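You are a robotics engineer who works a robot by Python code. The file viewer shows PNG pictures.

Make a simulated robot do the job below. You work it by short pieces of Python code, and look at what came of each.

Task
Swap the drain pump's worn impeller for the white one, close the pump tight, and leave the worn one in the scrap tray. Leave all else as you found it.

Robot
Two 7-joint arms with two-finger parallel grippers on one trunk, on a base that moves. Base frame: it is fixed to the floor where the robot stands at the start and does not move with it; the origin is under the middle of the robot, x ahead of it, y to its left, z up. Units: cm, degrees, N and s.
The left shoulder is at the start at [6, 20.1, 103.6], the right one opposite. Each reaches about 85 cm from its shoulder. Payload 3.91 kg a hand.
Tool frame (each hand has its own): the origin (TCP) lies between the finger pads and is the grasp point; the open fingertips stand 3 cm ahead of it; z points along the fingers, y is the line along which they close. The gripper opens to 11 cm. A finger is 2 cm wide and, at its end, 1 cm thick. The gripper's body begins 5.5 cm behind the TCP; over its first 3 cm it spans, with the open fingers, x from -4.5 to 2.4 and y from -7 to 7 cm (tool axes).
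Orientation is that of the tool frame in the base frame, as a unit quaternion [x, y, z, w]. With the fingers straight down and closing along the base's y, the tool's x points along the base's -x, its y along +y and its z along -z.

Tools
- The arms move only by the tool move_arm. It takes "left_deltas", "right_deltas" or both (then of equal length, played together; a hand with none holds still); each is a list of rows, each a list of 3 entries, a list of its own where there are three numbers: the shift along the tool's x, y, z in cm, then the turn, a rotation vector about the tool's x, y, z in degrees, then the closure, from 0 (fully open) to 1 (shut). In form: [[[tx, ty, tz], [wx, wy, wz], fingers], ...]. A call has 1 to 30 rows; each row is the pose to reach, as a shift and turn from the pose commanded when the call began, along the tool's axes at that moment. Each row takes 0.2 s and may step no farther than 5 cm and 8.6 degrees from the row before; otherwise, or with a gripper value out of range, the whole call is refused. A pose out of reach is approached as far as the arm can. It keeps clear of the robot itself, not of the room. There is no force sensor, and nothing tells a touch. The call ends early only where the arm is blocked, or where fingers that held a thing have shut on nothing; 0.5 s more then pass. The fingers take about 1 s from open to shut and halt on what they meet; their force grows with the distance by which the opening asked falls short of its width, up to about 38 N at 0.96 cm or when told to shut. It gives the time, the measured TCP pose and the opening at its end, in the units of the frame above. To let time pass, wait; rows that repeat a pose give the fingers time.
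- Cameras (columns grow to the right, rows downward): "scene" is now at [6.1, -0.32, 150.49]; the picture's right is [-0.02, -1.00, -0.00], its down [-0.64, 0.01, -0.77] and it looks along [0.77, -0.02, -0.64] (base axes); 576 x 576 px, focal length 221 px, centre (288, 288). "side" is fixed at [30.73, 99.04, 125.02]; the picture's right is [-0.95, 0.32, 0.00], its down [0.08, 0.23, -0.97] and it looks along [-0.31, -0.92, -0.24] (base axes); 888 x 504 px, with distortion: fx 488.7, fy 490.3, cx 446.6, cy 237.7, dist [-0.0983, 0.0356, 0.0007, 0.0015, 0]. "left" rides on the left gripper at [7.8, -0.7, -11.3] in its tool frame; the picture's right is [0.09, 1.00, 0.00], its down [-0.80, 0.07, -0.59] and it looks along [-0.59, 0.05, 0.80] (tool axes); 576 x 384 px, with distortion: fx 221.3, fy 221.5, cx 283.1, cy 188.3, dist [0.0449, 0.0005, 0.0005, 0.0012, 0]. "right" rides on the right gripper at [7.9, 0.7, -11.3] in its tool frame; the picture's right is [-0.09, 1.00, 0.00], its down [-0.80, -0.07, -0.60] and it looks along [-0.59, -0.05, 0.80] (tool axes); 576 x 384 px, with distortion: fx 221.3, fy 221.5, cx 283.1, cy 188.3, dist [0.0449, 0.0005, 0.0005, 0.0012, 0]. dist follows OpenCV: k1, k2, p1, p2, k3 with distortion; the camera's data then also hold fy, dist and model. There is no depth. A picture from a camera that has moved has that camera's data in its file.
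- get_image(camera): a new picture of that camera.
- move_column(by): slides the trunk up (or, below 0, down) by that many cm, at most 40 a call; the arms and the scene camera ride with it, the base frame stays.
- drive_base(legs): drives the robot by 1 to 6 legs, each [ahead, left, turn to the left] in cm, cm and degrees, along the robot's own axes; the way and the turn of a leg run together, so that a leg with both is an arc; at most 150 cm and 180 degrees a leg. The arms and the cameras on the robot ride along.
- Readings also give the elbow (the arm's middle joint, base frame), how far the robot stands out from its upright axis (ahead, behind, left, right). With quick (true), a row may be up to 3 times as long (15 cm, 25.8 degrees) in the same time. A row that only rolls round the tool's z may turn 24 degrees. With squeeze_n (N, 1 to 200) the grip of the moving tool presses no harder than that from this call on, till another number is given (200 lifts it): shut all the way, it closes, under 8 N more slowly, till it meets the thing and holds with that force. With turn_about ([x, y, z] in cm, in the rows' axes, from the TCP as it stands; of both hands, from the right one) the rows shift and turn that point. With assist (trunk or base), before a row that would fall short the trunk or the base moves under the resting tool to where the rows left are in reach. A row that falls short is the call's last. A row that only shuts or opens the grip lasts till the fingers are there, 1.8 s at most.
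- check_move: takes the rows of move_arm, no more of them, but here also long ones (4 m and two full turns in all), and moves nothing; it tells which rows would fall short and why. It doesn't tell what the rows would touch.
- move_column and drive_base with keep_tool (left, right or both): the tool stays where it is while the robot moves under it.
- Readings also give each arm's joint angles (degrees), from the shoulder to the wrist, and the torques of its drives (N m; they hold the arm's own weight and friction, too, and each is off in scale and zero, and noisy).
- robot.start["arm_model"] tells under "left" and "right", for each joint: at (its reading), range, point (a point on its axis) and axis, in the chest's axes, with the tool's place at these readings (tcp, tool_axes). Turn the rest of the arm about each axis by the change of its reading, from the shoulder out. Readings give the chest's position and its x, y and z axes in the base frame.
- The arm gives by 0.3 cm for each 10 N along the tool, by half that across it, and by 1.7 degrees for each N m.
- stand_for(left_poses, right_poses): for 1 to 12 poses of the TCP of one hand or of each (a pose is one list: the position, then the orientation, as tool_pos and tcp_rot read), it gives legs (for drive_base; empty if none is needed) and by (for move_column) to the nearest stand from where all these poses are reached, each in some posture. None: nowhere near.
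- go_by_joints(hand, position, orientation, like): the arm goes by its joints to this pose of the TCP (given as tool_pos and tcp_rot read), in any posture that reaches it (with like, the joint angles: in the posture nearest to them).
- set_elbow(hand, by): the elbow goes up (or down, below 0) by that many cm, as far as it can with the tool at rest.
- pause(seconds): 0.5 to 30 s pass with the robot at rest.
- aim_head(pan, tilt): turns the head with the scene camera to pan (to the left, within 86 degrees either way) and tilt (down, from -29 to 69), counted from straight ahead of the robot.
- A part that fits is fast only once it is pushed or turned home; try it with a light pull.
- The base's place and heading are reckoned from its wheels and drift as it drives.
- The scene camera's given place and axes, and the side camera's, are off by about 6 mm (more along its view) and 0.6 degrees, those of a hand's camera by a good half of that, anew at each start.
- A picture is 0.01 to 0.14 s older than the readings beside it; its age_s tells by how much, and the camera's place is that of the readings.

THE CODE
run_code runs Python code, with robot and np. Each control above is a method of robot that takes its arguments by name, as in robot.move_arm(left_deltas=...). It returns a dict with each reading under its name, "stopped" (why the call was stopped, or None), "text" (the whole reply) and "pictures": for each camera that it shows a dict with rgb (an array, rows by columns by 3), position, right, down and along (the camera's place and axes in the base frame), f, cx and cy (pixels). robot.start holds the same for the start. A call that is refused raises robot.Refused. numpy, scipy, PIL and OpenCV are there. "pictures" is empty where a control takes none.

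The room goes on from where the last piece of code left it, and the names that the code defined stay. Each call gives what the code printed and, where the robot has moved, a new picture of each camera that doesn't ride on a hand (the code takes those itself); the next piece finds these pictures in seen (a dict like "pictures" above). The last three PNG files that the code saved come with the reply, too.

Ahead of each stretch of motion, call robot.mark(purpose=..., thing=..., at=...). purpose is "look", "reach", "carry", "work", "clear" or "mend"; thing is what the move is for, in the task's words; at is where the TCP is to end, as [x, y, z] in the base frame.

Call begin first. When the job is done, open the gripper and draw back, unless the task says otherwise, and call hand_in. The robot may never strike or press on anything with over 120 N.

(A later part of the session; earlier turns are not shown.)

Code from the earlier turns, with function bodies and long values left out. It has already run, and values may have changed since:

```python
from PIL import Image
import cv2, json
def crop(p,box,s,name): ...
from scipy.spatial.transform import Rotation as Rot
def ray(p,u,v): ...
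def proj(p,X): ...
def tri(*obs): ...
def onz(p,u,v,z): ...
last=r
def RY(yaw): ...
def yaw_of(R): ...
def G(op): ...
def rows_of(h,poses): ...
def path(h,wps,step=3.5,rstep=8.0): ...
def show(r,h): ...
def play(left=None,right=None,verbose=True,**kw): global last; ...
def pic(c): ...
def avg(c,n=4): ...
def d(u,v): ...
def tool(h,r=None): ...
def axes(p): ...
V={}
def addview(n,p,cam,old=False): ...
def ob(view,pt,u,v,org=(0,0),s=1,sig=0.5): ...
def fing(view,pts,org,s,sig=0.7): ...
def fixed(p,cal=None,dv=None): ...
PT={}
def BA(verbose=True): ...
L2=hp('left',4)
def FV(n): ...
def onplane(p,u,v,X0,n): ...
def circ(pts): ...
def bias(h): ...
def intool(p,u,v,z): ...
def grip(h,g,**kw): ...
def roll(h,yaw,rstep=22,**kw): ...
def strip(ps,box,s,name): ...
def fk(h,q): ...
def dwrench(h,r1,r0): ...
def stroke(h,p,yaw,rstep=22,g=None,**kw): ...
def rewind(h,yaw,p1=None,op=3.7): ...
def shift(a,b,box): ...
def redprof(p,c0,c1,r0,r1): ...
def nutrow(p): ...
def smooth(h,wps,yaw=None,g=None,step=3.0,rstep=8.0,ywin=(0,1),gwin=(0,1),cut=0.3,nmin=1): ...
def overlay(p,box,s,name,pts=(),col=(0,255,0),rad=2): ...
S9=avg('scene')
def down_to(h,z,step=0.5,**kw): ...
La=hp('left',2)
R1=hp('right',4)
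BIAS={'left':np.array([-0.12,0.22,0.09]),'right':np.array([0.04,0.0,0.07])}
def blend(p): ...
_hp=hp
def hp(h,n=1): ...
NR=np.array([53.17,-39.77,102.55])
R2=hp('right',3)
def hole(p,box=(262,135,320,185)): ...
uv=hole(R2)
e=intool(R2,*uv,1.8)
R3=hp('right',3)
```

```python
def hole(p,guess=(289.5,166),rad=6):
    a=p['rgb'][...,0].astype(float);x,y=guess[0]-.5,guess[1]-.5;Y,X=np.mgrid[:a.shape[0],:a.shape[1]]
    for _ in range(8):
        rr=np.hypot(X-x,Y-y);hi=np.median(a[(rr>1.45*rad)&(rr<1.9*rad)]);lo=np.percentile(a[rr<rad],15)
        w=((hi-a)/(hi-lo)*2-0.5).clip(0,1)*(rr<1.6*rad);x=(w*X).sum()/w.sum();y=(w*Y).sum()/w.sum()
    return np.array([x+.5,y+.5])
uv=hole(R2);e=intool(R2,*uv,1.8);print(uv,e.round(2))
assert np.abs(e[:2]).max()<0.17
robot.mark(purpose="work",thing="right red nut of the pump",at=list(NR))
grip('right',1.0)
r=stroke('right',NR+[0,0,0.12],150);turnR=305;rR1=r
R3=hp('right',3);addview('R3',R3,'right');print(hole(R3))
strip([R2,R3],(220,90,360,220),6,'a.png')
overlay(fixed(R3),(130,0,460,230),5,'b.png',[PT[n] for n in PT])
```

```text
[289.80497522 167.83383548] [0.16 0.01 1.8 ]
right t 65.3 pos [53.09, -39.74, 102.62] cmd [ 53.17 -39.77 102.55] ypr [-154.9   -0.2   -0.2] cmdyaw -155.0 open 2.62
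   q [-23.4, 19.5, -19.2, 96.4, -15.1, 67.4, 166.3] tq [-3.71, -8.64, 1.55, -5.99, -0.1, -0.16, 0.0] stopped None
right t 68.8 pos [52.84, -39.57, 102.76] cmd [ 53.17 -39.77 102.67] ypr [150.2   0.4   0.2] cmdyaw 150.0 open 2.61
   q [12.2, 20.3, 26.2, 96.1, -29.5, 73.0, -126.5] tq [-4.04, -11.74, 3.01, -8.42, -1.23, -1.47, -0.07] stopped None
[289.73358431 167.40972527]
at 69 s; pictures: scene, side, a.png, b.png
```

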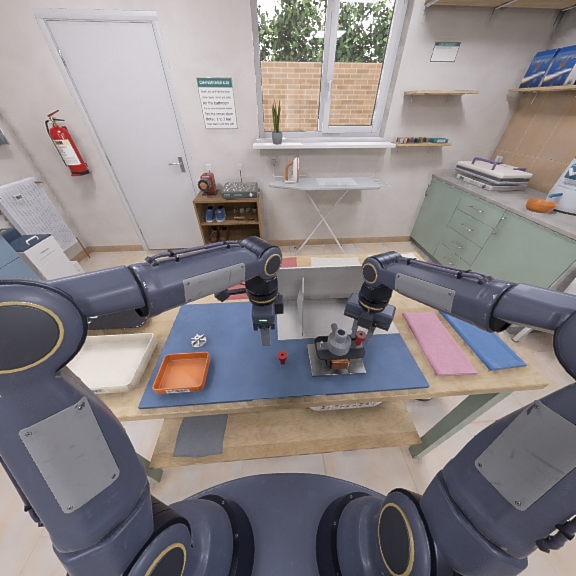

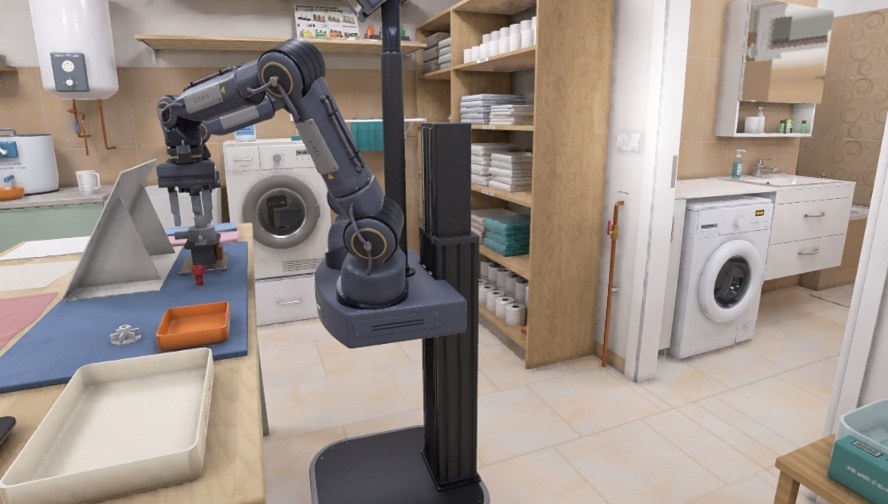

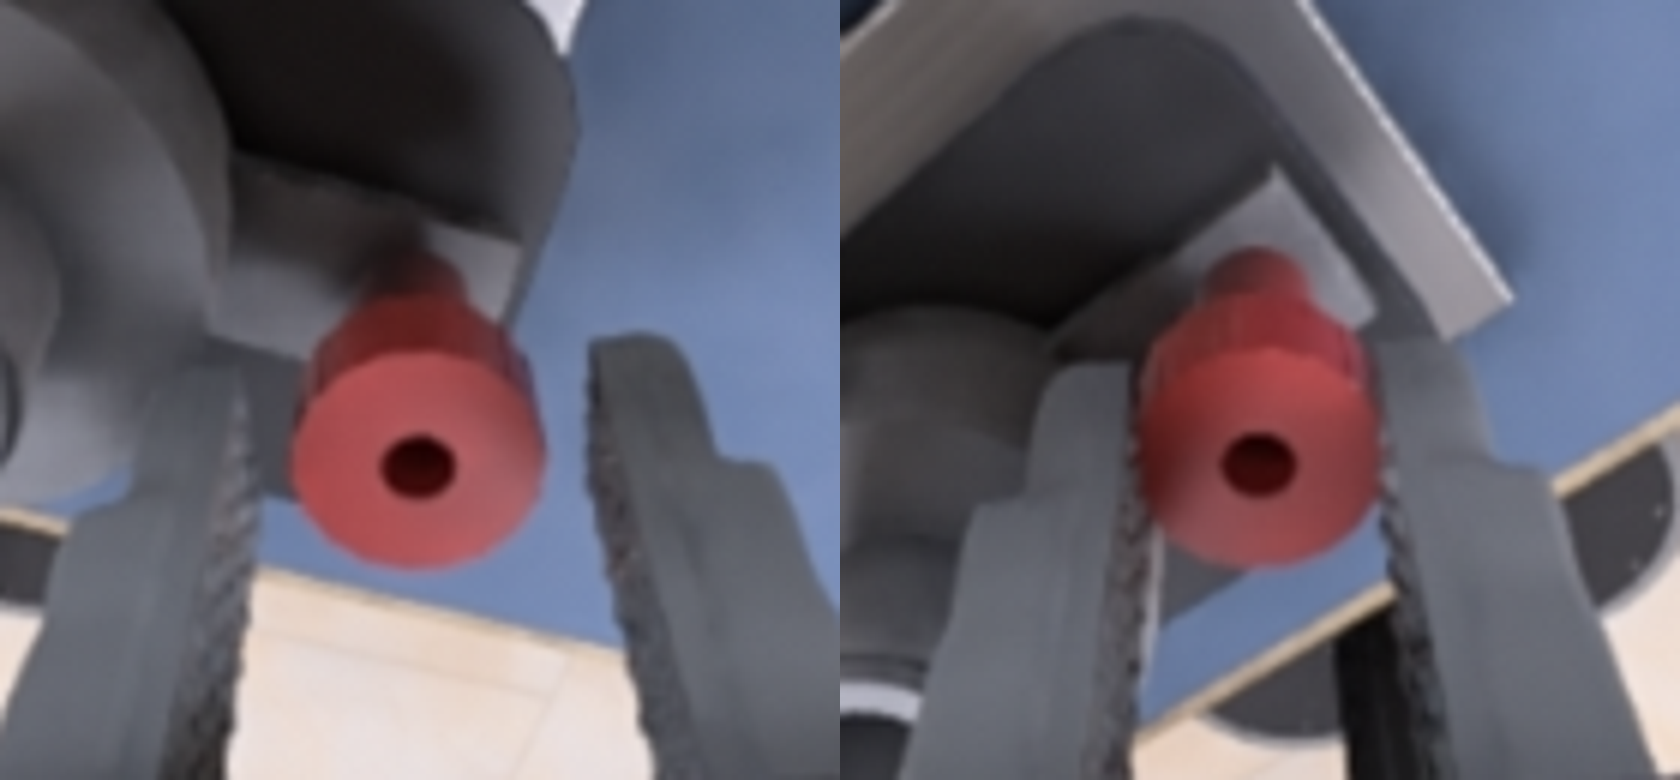

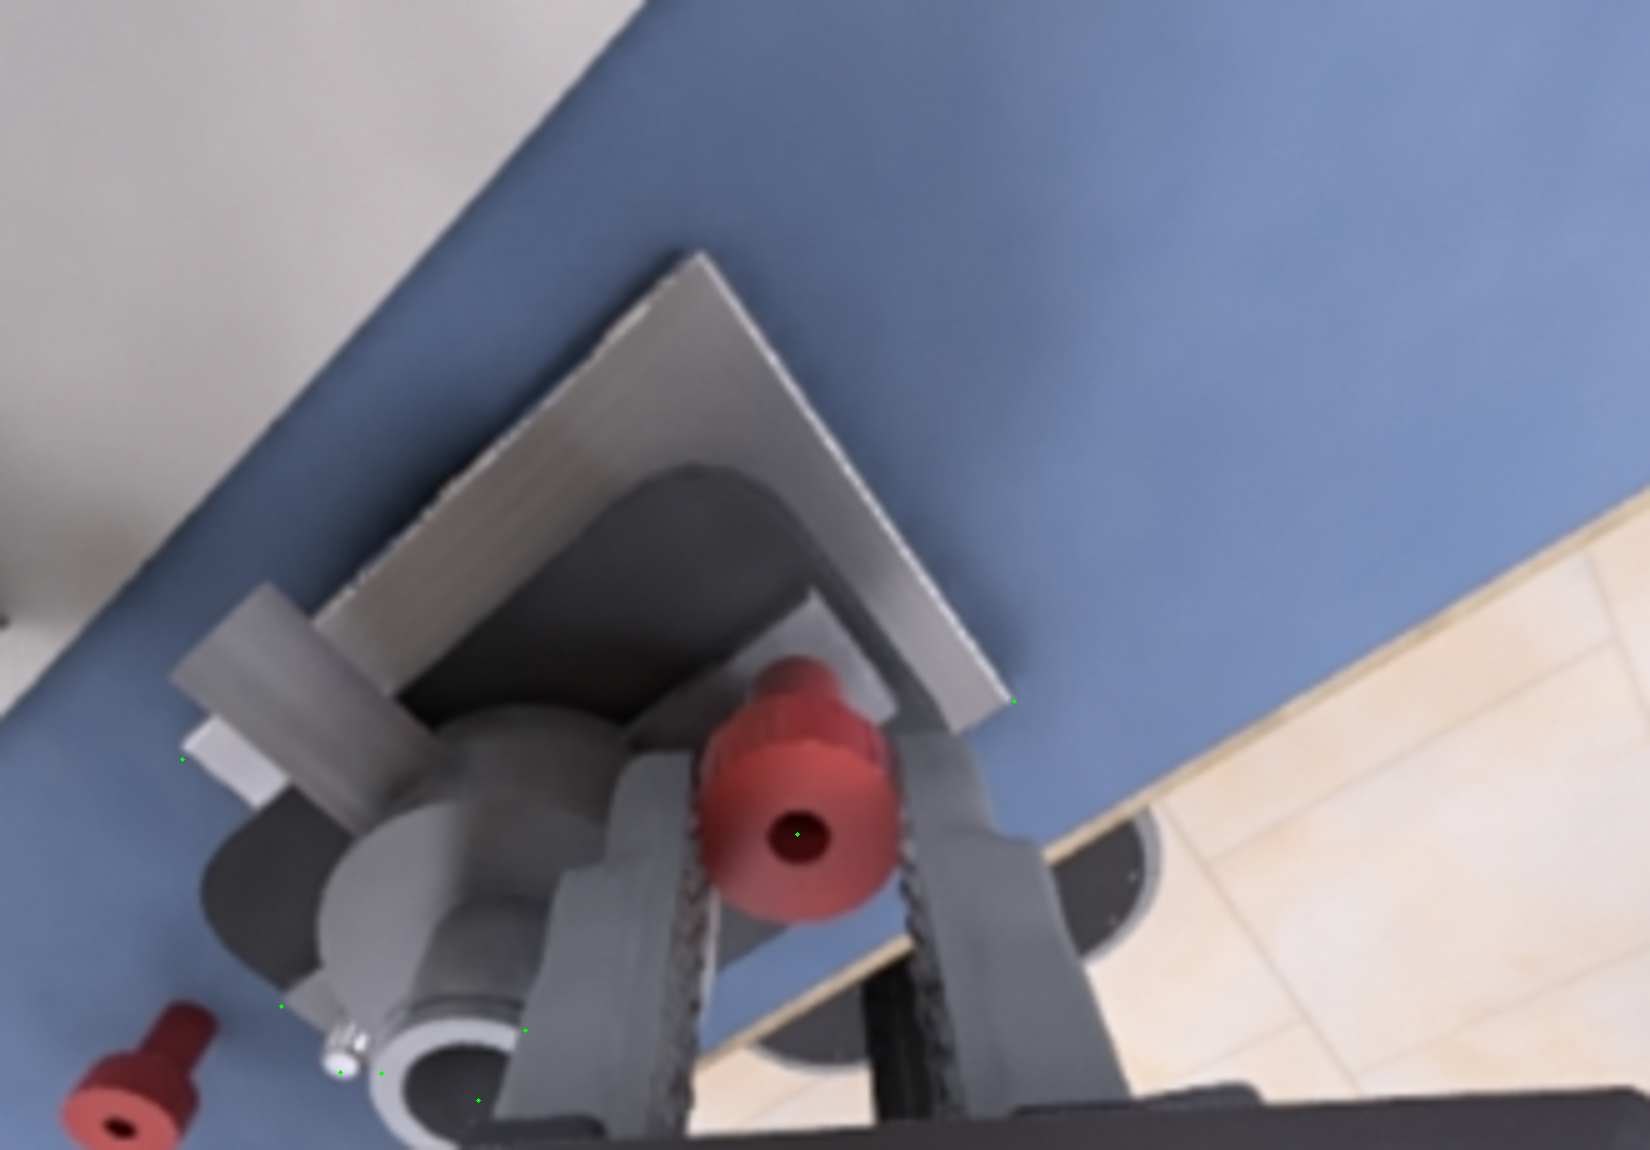

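```python
zc=102.55
for k in range(4):
    zc+=0.11
    rewind('right',-155,[53.2,-39.75,zc],op=3.8);Ra=hp('right',2);e=intool(Ra,*hole(Ra),1.8);print('e',e.round(2))
    assert np.abs(e[:2]).max()<0.3
    grip('right',1.0)
    r=stroke('right',[53.1,-39.7,zc+(0.45 if k==3 else 0.12)],150);turnR+=305
    print(turnR,dwrench('right',r,rR1))
Rb=hp('right',2);print(hole(Ra),hole(Rb))
strip([Ra,Rb],(220,90,360,220),6,'a.png')
```

```text
right t 72.7 pos [53.08, -39.73, 102.76] cmd [ 53.2  -39.75 102.66] ypr [-1.553e+02  1.000e-01 -2.000e-01] cmdyaw -155.0 open 3.78
   q [-25.0, 19.7, -21.2, 96.0, -14.3, 67.9, 166.0] tq [-4.22, -9.0, 1.43, -5.4, -0.11, -0.09, 0.0] stopped None
e [-0.15  0.08  1.8 ]
right t 73.4 pos [53.13, -39.75, 102.79] cmd [ 53.2  -39.75 102.66] ypr [-1.554e+02  1.000e-01 -2.000e-01] cmdyaw -155.0 open 2.61
   q [-25.0, 19.7, -21.1, 95.8, -14.3, 68.0, 166.0] tq [-4.36, -8.07, 1.98, -4.47, 0.32, 0.08, 0.02] stopped None
right t 76.8 pos [53.13, -39.79, 102.93] cmd [ 53.1  -39.7  102.78] ypr [ 1.5e+02 -1.0e-01 -3.0e-01] cmdyaw 150.0 open 2.61
   q [12.2, 20.3, 26.4, 95.7, -30.1, 73.3, -126.0] tq [-5.21, -10.93, 4.58, -5.1, 0.64, -0.3, -0.02] stopped None
610 [-10.12   4.41  -0.84   0.4   -0.22  -0.05]
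right t 80.5 pos [53.22, -39.72, 102.86] cmd [ 53.2  -39.75 102.77] ypr [-155.3    0.2   -0. ] cmdyaw -155.0 open 3.78
   q [-24.6, 19.8, -20.9, 95.4, -14.1, 68.2, 165.6] tq [-3.8, -8.38, 1.59, -5.77, -0.13, 0.04, -0.03] stopped None
e [-0.23 -0.09  1.8 ]
right t 81.3 pos [53.32, -39.6, 102.98] cmd [ 53.2  -39.75 102.77] ypr [-1.553e+02  2.000e-01  1.000e-01] cmdyaw -155.0 open 2.63
   q [-24.6, 19.9, -20.9, 95.3, -13.9, 68.4, 165.5] tq [-2.95, -8.89, 0.66, -6.36, -0.51, -0.21, -0.02] stopped None
right t 84.7 pos [53.24, -39.67, 103.0] cmd [ 53.1  -39.7  102.89] ypr [ 1.5e+02 -1.0e-01 -4.0e-01] cmdyaw 150.0 open 2.63
   q [10.6, 19.8, 24.4, 95.7, -29.5, 73.0, -126.6] tq [-4.96, -11.61, 3.91, -4.19, 0.57, 0.33, -0.04] stopped None
915 [-14.55   2.65  -0.79   0.46  -0.59  -0.02]
right t 88.6 pos [53.11, -39.74, 103.08] cmd [ 53.2  -39.75 102.88] ypr [-1.554e+02  1.000e-01 -0.000e+00] cmdyaw -155.0 open 3.78
   q [-25.7, 19.9, -22.1, 95.3, -13.7, 68.4, 165.3] tq [-3.31, -8.3, 1.18, -5.96, 0.06, 0.08, 0.03] stopped None
e [-0.19  0.01  1.8 ]
right t 89.6 pos [53.12, -39.62, 102.93] cmd [ 53.2  -39.75 102.88] ypr [-1.554e+02  1.000e-01  1.000e-01] cmdyaw -155.0 open 2.67
   q [-25.6, 20.0, -22.1, 95.3, -13.5, 68.4, 165.3] tq [-4.02, -9.51, 1.15, -5.79, -0.33, -0.15, 0.05] stopped None
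right t 93.0 pos [53.22, -39.87, 103.01] cmd [ 53.1 -39.7 103. ] ypr [ 1.501e+02 -1.000e-01 -1.000e-01] cmdyaw 150.0 open 2.67
   q [11.9, 20.0, 26.1, 95.6, -29.9, 73.3, -126.2] tq [-5.21, -11.25, 4.66, -4.38, 0.89, 0.08, -0.04] stopped None
1220 [-13.49   4.16  -0.63   0.55  -0.46  -0.02]
right t 96.9 pos [53.28, -39.82, 103.05] cmd [ 53.2  -39.75 102.99] ypr [-1.553e+02  1.000e-01 -0.000e+00] cmdyaw -155.0 open 3.77
   q [-26.4, 19.9, -23.1, 95.3, -13.3, 68.4, 165.0] tq [-4.34, -9.0, 1.33, -5.62, -0.09, -0.03, 0.02] stopped None
e [-0.19 -0.01  1.8 ]
right t 97.7 pos [53.26, -39.8, 103.08] cmd [ 53.2  -39.75 102.99] ypr [-1.553e+02  0.000e+00  1.000e-01] cmdyaw -155.0 open 2.68
   q [-26.4, 19.9, -23.0, 95.3, -13.3, 68.5, 165.0] tq [-2.88, -8.54, 1.01, -6.3, -0.25, -0.04, -0.03] stopped None
right t 101.1 pos [53.09, -39.85, 103.59] cmd [ 53.1  -39.7  103.44] ypr [150.   -0.5  -0.4] cmdyaw 150.0 open 2.67
   q [10.9, 19.5, 25.1, 95.2, -29.5, 73.7, -126.6] tq [-4.49, -11.14, 3.99, -3.78, 0.85, 0.43, -0.02] stopped None
1525 [-15.22   2.56  -1.87   0.71  -0.53  -0.04]
[289.92980055 172.32283926] [290.32005495 172.4193787 ]
at 101 s; pictures: scene, side, a.png
```

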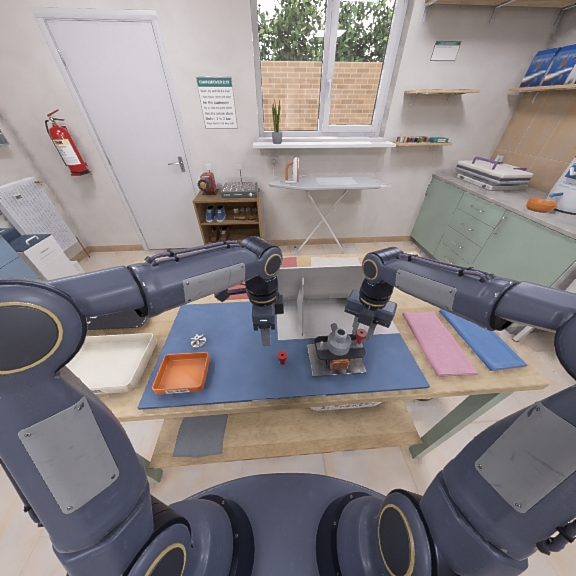

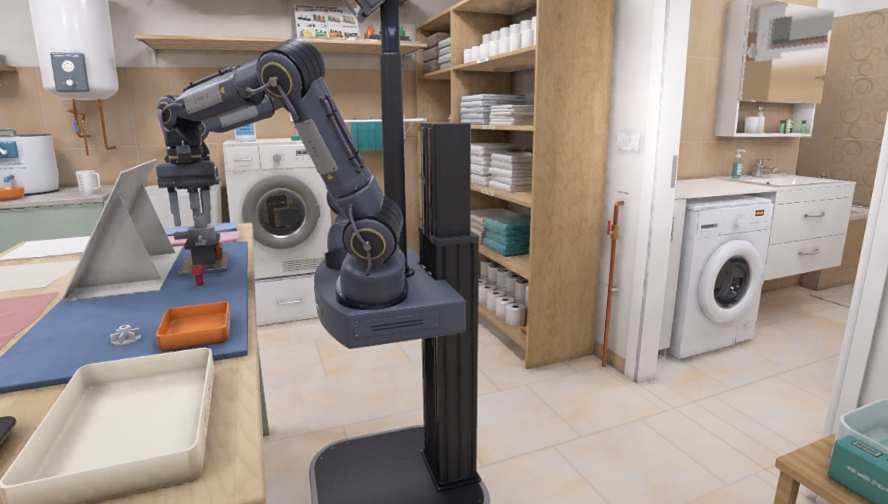

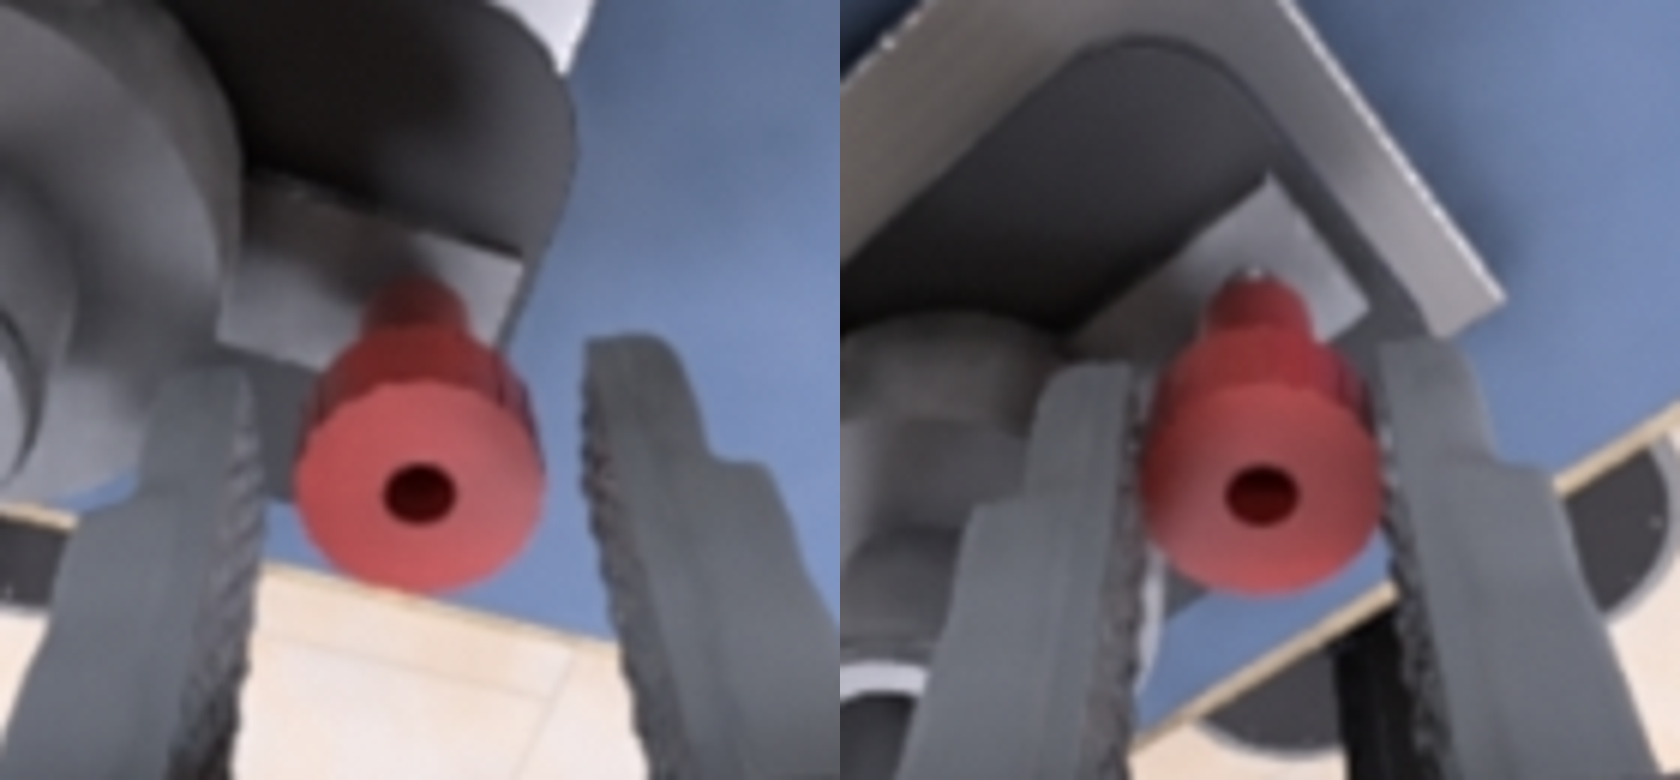

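```python
S10=avg('scene');print(shift(S9,S10,(306,362,325,380)),shift(S9,S10,(352,360,372,378)),shift(S9,S10,(410,375,440,395)))
strip([S9,S10],(300,315,375,385),11,'a.png')
```

```text
(array([ 0.26, -0.18]), 0.838) (array([0.22, 0.51]), 0.807) (array([0.5 , 0.22]), 0.983)
at 101 s; pictures: a.png
```

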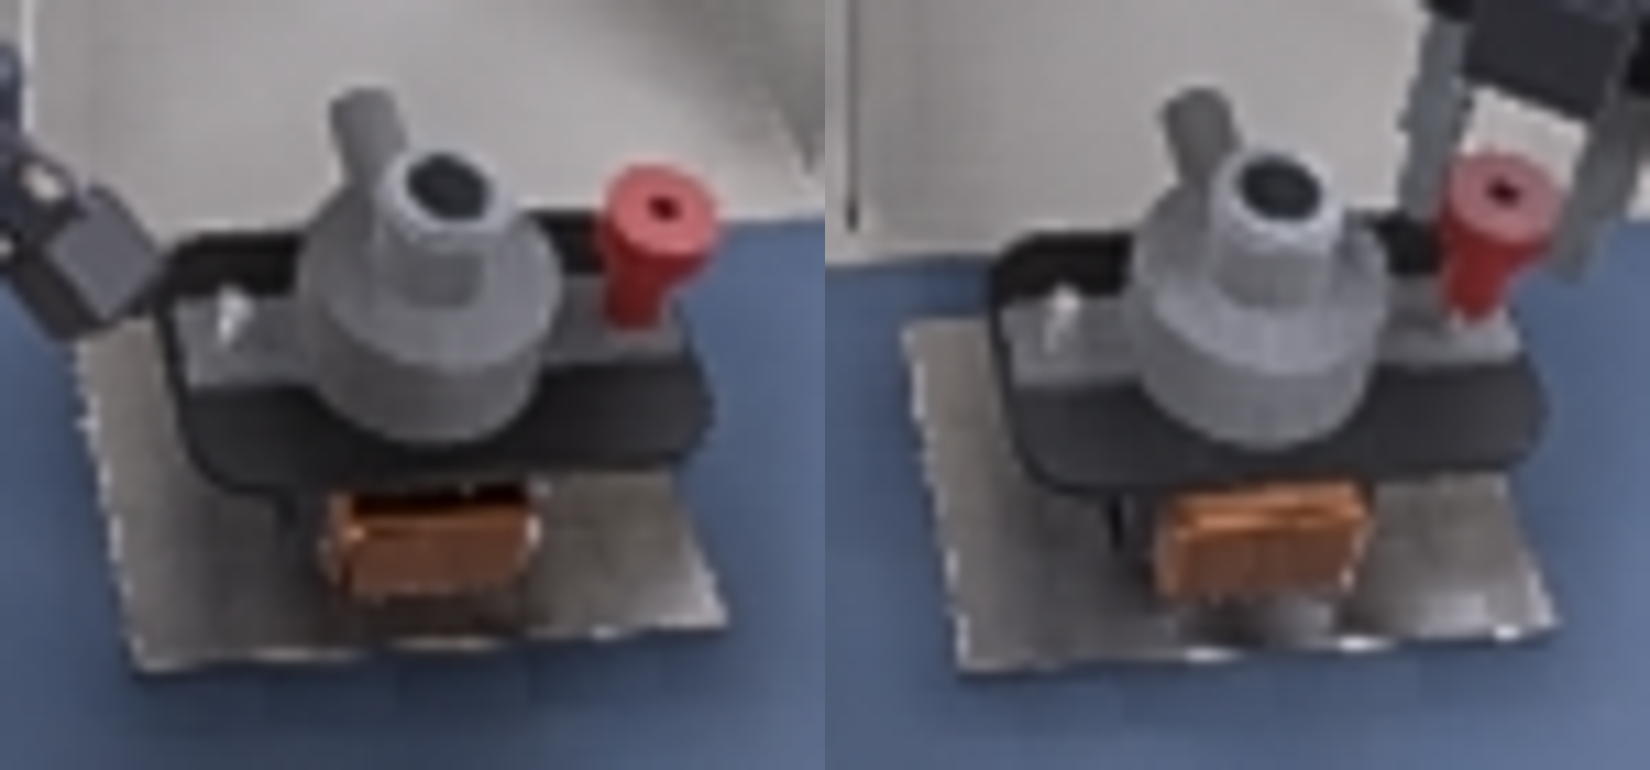

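```python
robot.mark(purpose="carry",thing="right red nut of the pump",at=[51,-51,94.9])
r1=last
r=play(right=[(np.array([53.15,-39.75,103.85]),150,1.0)]);w=dwrench('right',r,r1);print(w)
assert w[2]<7
rb=play(right=smooth('right',[(53.15,-39.75,106.8),(51,-51,104.5),(51,-51,95.25)],yaw=60,step=2.5,ywin=(0.1,0.9)))
for z in (94.87,94.68):
    r=down_to('right',z);w=dwrench('right',r,rb);print(w)
    if w[2]<-2.5: break
Rc_=hp('right',2);strip([Rb,Rc_],(220,90,360,220),6,'a.png')
```

```text
right t 101.6 pos [53.15, -39.81, 104.0] cmd [ 53.15 -39.75 103.85] ypr [150.   -0.3  -0.2] cmdyaw 150 open 2.67
   q [10.9, 19.4, 25.2, 94.6, -29.1, 74.5, -126.9] tq [-4.03, -11.78, 3.47, -4.41, 0.44, 0.38, 0.05] stopped None
[ 0.69 -1.66  0.86 -0.05 -0.08 -0.07]
right t 105.1 pos [51.0, -50.93, 95.38] cmd [ 51.   -51.    95.25] ypr [59.8  0.1 -0.1] cmdyaw 60.0 open 2.67
   q [16.3, 18.5, 6.0, 102.7, -26.0, 57.7, -56.7] tq [-3.04, -11.42, 2.28, -4.98, -0.06, 0.0, -0.03] stopped None
right t 105.6 pos [50.96, -51.03, 95.14] cmd [ 51.   -51.    94.87] ypr [60.   0.2  0. ] cmdyaw 60.0 open 2.67
   q [16.5, 18.8, 6.0, 102.8, -26.0, 57.2, -56.8] tq [-2.41, -9.6, 1.68, -4.4, -0.24, -0.15, 0.0] stopped None
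[ 1.96 -0.52 -4.89 -0.12  0.23 -0.03]
at 106 s; pictures: scene, side, a.png
```

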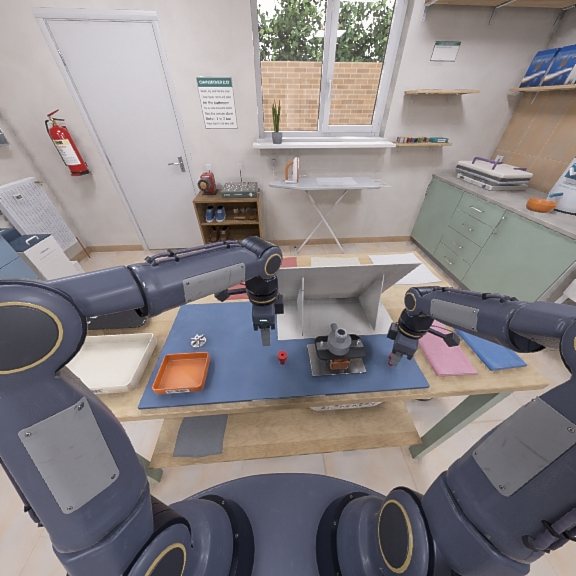

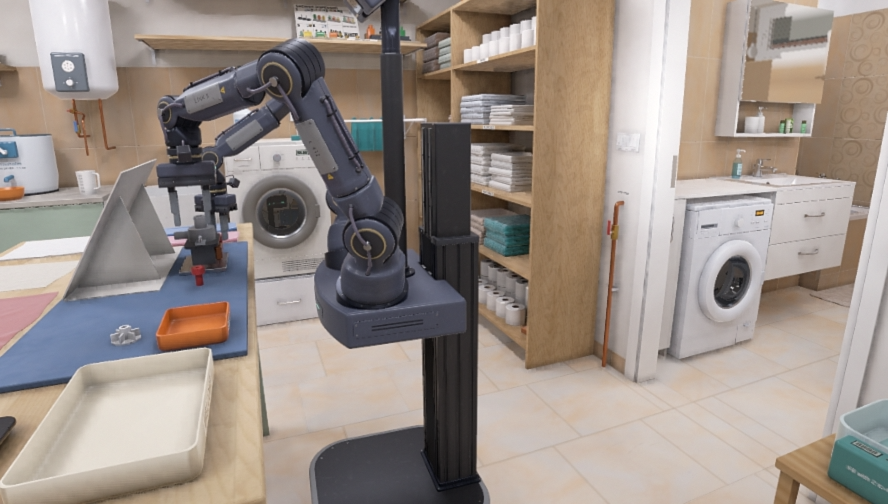

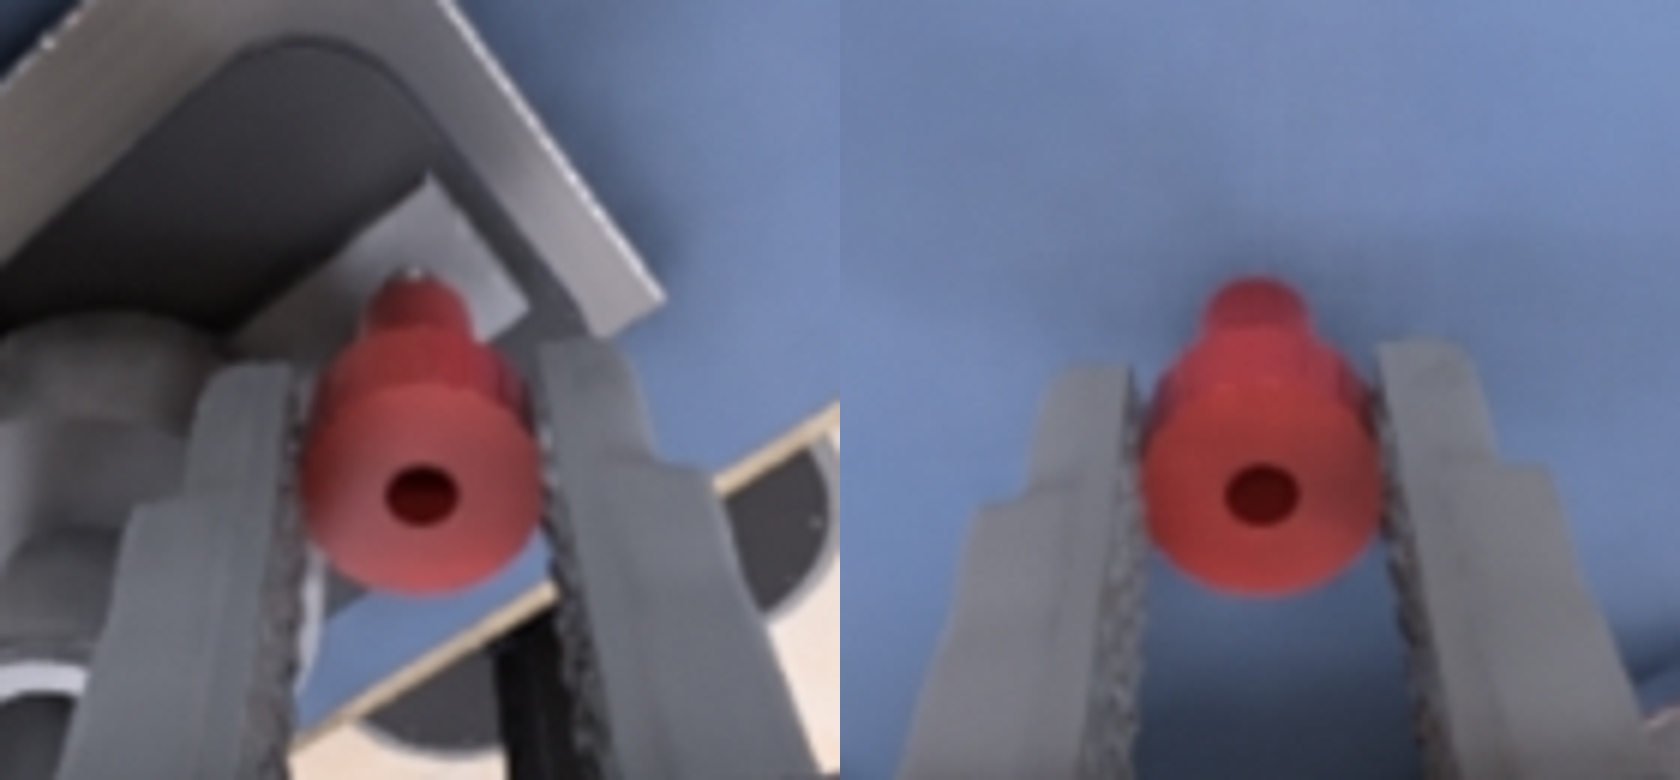

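```python
nutR_park=dict(p=np.array([51,-51,95.0]),yaw=60)
robot.mark(purpose="clear",thing="right red nut of the pump",at=[51,-51,98.5])
play(right=[(np.array([51,-51,94.87]),60,G(5))]+[(np.array([51,-51,z]),60,G(5)) for z in(96.3,98.5)])
Rpark=hp('right',2)
robot.mark(purpose="reach",thing="pump cover",at=[52.85,-34,102.9])
r=play(right=smooth('right',[(51,-50,108),(52.85,-35,108),(52.85,-34,106.0)],yaw=3.7,step=3.5,cut=0.45))
R4=hp('right',4);addview('R4',R4,'right')
overlay(fixed(R4),(160,40,420,230),6,'a.png',[PT[n] for n in PT])
crop(Rpark,(220,90,360,220),4,'b.png')
```

```text
right t 107.1 pos [50.98, -50.93, 98.6] cmd [ 51.  -51.   98.5] ypr [60.1 -0.   0.2] cmdyaw 60 open 4.96
   q [15.5, 15.7, 6.9, 100.2, -24.4, 63.1, -57.8] tq [-3.46, -10.56, 2.39, -5.26, -0.05, 0.06, 0.05] stopped None
right t 109.6 pos [52.85, -33.99, 106.16] cmd [ 52.85 -34.   106.  ] ypr [ 3.7  0.2 -0.1] cmdyaw 3.7 open 4.96
   q [-10.6, 20.2, 9.2, 91.8, -22.8, 76.5, 23.0] tq [-4.29, -9.83, 2.2, -5.84, -0.08, 0.08, 0.03] stopped None
at 110 s; pictures: scene, side, a.png, b.png
```

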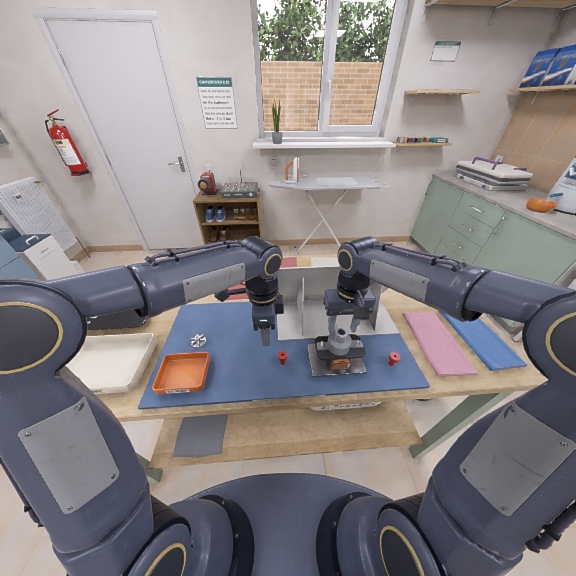

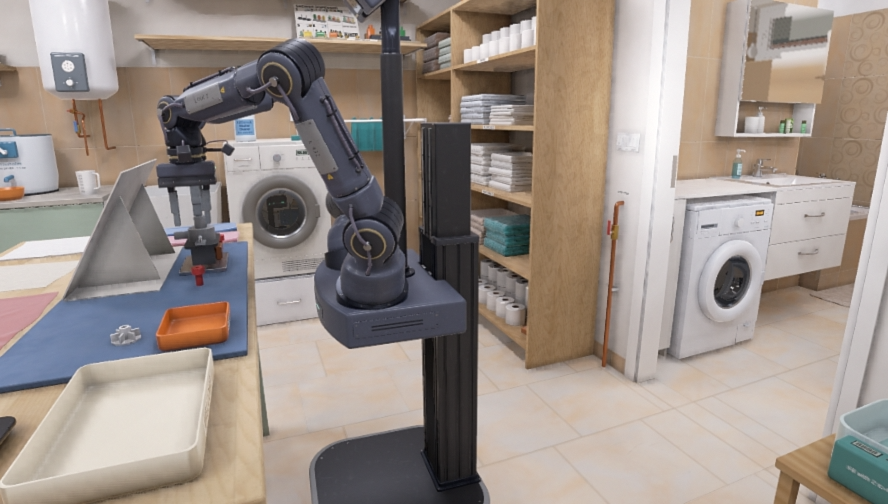

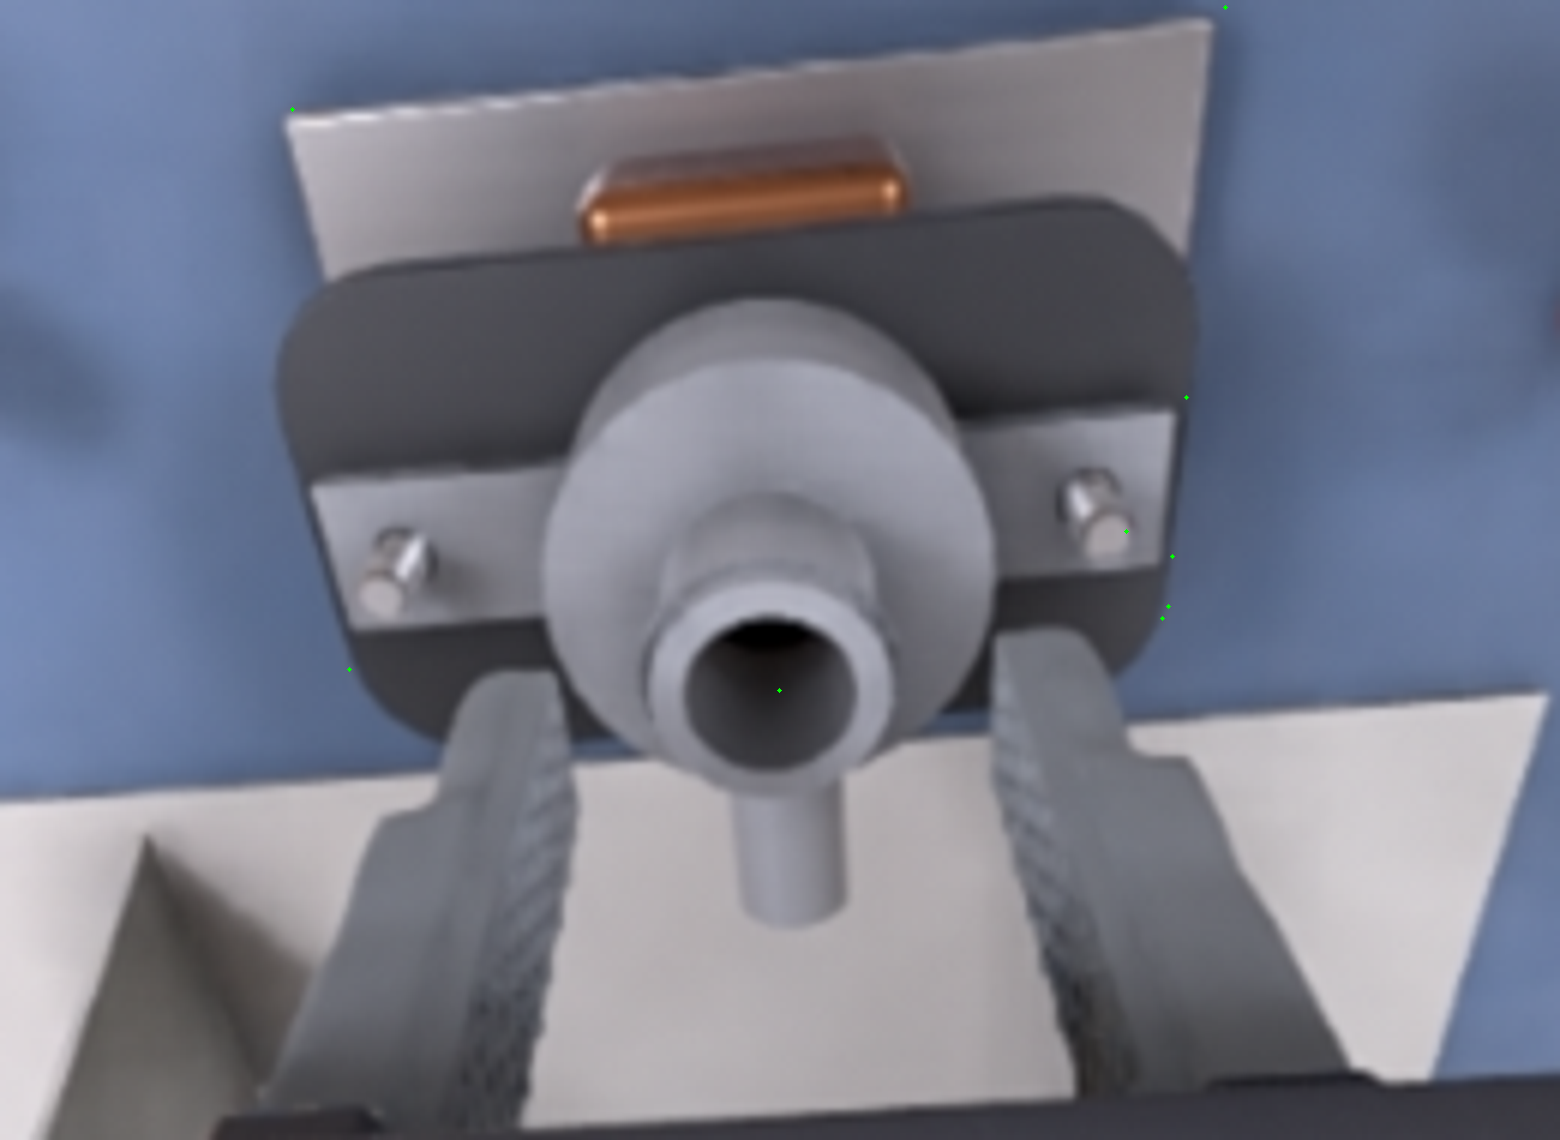

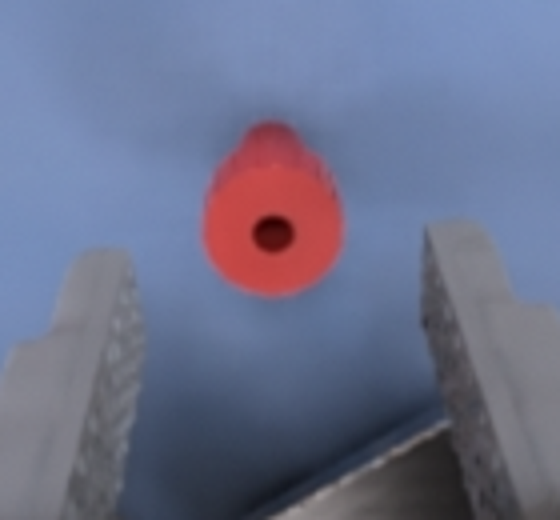

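```python
for pt,(u,v) in dict(inlet=(771,696),eFL=(1176,411),eBL=(1160,566),studL=(1107,535),studR=(381,595),pFL=(1213,17),pFR=(286,119),eFR=(311,486),eBR=(355,632)).items(): ob('R4',pt,u,v,(160,40),6,0.5)
for pt,(u,v) in dict(pBR=(702,249),pFR=(1015,699),pBL=(180,747),studL=(340,1063),eBR=(813,595),eFR=(898,707)).items(): ob('R3',pt,u,v,(130,0),5,0.6)
for pt,(u,v) in dict(pBR=(1171,176),eBR=(1063,543)).items(): ob('R1',pt,u,v,(130,30),6,0.5)
fing('R4',[(557,672),(579,803),(995,636),(992,775)],(160,40),6)
BA()
for z in (3.7,3.9,4.1): print(z,circ([intool(R4,160+u/6,40+v/6,z) for u,v in[(684,695),(771,615),(858,692),(772,773)]]))
print(circ([onz(FV('L1'),230+u/7,55+v/7,102.2) for u,v in[(269,915),(349,855),(429,922),(349,985)]]))
```

```text
res L0 inlet [1.95 0.29]
  res R00 mFR [-1.01  1.27]
  res S0 imp [ 0.1  -1.21]
  res R4 studL [0.98 0.65]
  fin L1 [ 1.    -2.735  3.   ] [1.1  0.21]
  fin L2 [-1.    2.08  3.  ] [-1.09 -0.13]
  fin R1 [-1.    -1.945  3.   ] [0.7  1.72]
  fin R1 [1.    1.945 3.   ] [-1.13 -0.84]
  fin R1 [-1.     1.945  3.   ] [-0.83  1.21]
  fin R4 [-1.   -2.48  3.  ] [0.92 1.41]
  fin R4 [-1.    2.48  3.  ] [-0.76  1.16]
  world D [ 52.95 -29.48 104.59] [ 0.53 -1.26]
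left [-0.15 -0.3  -0.26  0.62  0.29 -0.  ]
right [-0.05 -0.31  0.49  0.5  -0.03  0.12]
scene [-0.19 -0.25 -0.48 -0.13 -0.23  0.37]
side [-0.39 -0.11  0.   -0.48 -0.22  0.09]
odo [ 0.06  0.08 -0.12]
eBL [ 53.69 -27.69  96.52] [0.03 0.03 0.06]
eBR [ 54.5  -40.9   96.57] [0.04 0.05 0.1 ]
eFL [ 51.25 -27.88  96.48] [0.03 0.03 0.07]
eFR [ 52.1  -41.07  96.52] [0.05 0.05 0.1 ]
imp [59.91 10.09 91.34] [0.17 0.19 0.17]
inlet [ 52.9  -34.   102.15] [0.04 0.04 0.06]
mFL [39.15 19.94 88.53] [0.17 0.19 0.23]
mFR [ 44.   -59.37  88.74] [0.08 0.1  0.15]
nutL [ 52.53 -28.98 100.84] [0.04 0.04 0.07]
nutR [ 53.23 -39.78 100.74] [0.05 0.06 0.09]
pBL [ 57.83 -25.67  90.06] [0.06 0.05 0.11]
pBR [ 58.79 -41.56  89.78] [0.05 0.06 0.33]
pFL [ 46.95 -26.47  90.17] [0.04 0.04 0.09]
pFR [ 47.93 -42.24  90.12] [0.05 0.06 0.11]
sR [ 66.82 -57.93 115.43] [0.34 0.51 0.27]
studL [ 52.58 -28.96  98.17] [0.04 0.03 0.06]
3.7 (array([ 0.01, -0.07]), np.float64(1.08), 0.01)
3.9 (array([-0.1 , -0.08]), np.float64(1.09), 0.01)
4.1 (array([-0.21, -0.09]), np.float64(1.11), 0.01)
(array([ 52.88, -34.02]), np.float64(1.08), 0.001)
at 110 s; pictures: none, as the robot has not moved
```

```python
CV=np.array([52.88,-34.05,102.75])
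robot.mark(purpose="reach",thing="pump cover",at=list(CV))
rb=play(right=path('right',[(CV,None,None,1.2)]))
Rcov0=hp('right',3)
rg=grip('right',1.0);print(dwrench('right',rg,rb))
Rcov1=hp('right',3)
robot.mark(purpose="carry",thing="pump cover",at=[50,-55,109])
r=down_to('right',103.9,0.4);print(dwrench('right',r,rb))
Rcov2=hp('right',3)
Image.fromarray(np.vstack([np.array(Image.fromarray(p['rgb']).crop((180,60,400,200)).resize((1100,700),Image.BICUBIC)) for p in(Rcov1,Rcov2)])).save('a.png')
```

```text
right t 110.6 pos [52.91, -34.02, 102.85] cmd [ 52.88 -34.05 102.75] ypr [ 3.6  0.2 -0.1] cmdyaw 3.7 open 4.96
   q [-9.6, 21.8, 8.3, 95.7, -23.7, 70.9, 23.5] tq [-3.82, -10.63, 2.38, -5.39, -0.02, -0.01, -0.04] stopped None
right t 111.9 pos [52.86, -34.02, 102.9] cmd [ 52.88 -34.05 102.75] ypr [ 3.6  0.2 -0.1] cmdyaw 3.7 open 2.92
   q [-9.6, 21.6, 8.3, 95.8, -23.7, 70.7, 23.5] tq [-3.84, -11.09, 2.48, -5.49, -0.03, 0.01, 0.01] stopped None
[-0.88 -0.2   0.76  0.01 -0.17 -0.05]
right t 112.8 pos [52.74, -34.04, 104.06] cmd [ 52.88 -34.05 103.9 ] ypr [ 3.6  0.2 -0.1] cmdyaw 3.7 open 2.92
   q [-9.9, 21.0, 8.5, 94.6, -23.4, 72.7, 23.2] tq [-4.04, -10.39, 2.61, -5.8, 0.02, 0.06, 0.01] stopped None
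[ 1.99  1.21  1.03 -0.25  0.48 -0.05]
at 113 s; pictures: scene, side, a.png
```

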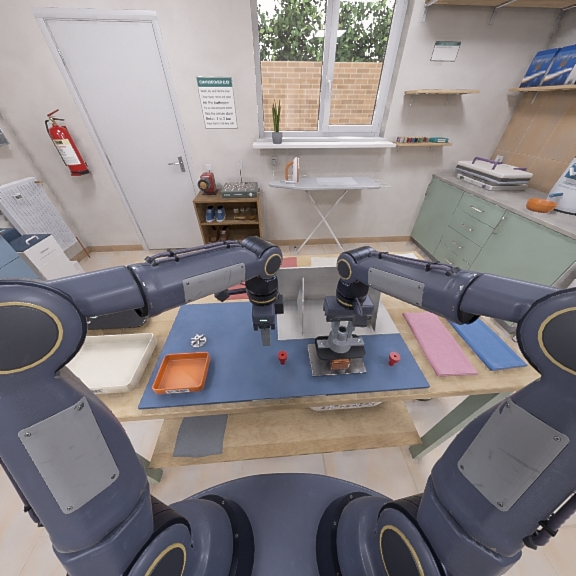

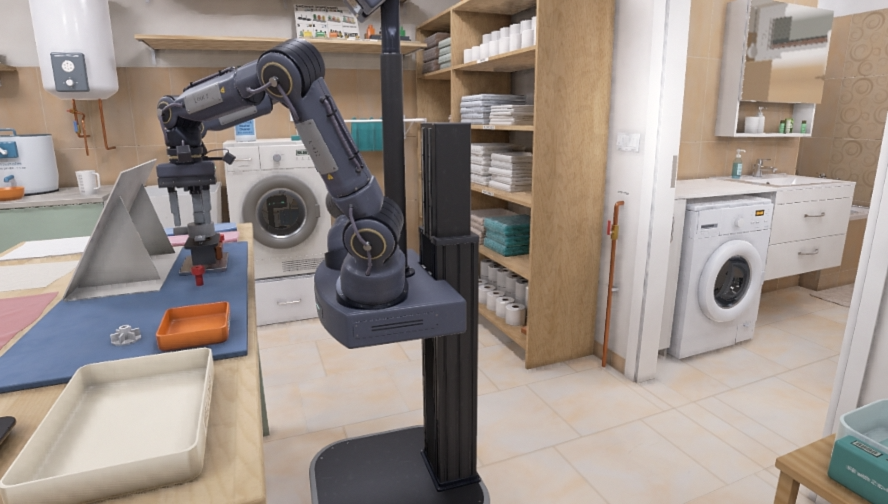

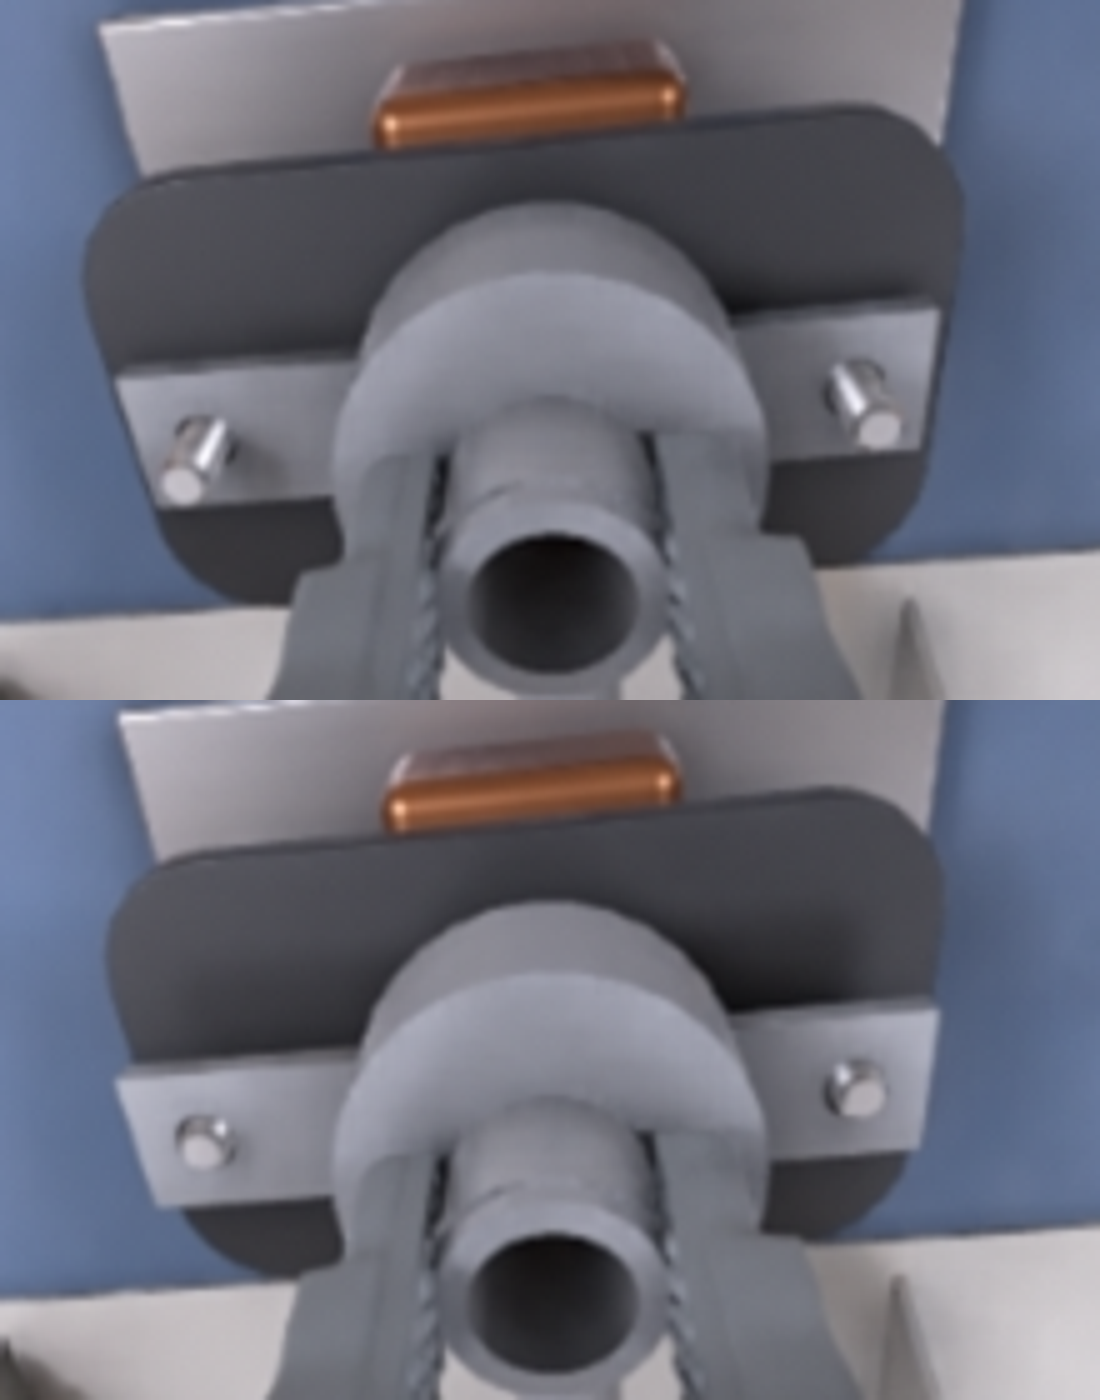

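```python
r=down_to('right',107.5,1.2)
Rcov3=hp('right',3)
sr=smooth('right',[(52.88,-34.05,109.2),(50,-55,109.2)],step=3.5)
play(right=sr)
robot.mark(purpose="reach",thing="worn impeller",at=[52.9,-34,101])
r=play(left=smooth('left',[(53.0,-33,107),(53.02,-34.22,104.5)],step=3.5,g=G(4.0)))
L10=hp('left',4);addview('L10',L10,'left')
overlay(fixed(L10),(210,60,370,210),8,'a.png',[PT[n] for n in PT])
S11=avg('scene');D11=avg('side')
crop(S11,(300,315,375,385),11,'b.png');crop(D11,(165,195,240,275),12,'c.png')
```

```text
right t 113.8 pos [52.88, -33.9, 107.75] cmd [ 52.88 -34.05 107.5 ] ypr [ 3.6  0.2 -0. ] cmdyaw 3.7 open 2.92
   q [-11.3, 19.6, 9.1, 89.8, -22.4, 79.0, 22.5] tq [-3.59, -10.11, 2.44, -5.91, -0.04, 0.06, -0.01] stopped None
right t 116.8 pos [49.95, -54.7, 109.2] cmd [ 50.  -55.  109.2] ypr [ 3.6  0.2 -0.1] cmdyaw 3.7 open 2.92
   q [8.6, 8.8, -1.4, 87.1, -20.0, 81.1, -10.8] tq [-3.01, -9.58, 2.15, -6.01, -0.03, -0.01, -0.04] stopped None
left t 119.1 pos [52.81, -33.95, 104.43] cmd [ 53.02 -34.22 104.5 ] ypr [-85.9   0.1   0.2] cmdyaw -86.0 open 4.1
   q [-39.3, 55.0, 15.9, 58.4, -25.8, 84.8, -29.4] tq [-3.51, -15.71, 2.72, -5.04, 0.11, -0.04, 0.06] stopped None
at 119 s; pictures: scene, side, a.png, b.png, c.png
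```

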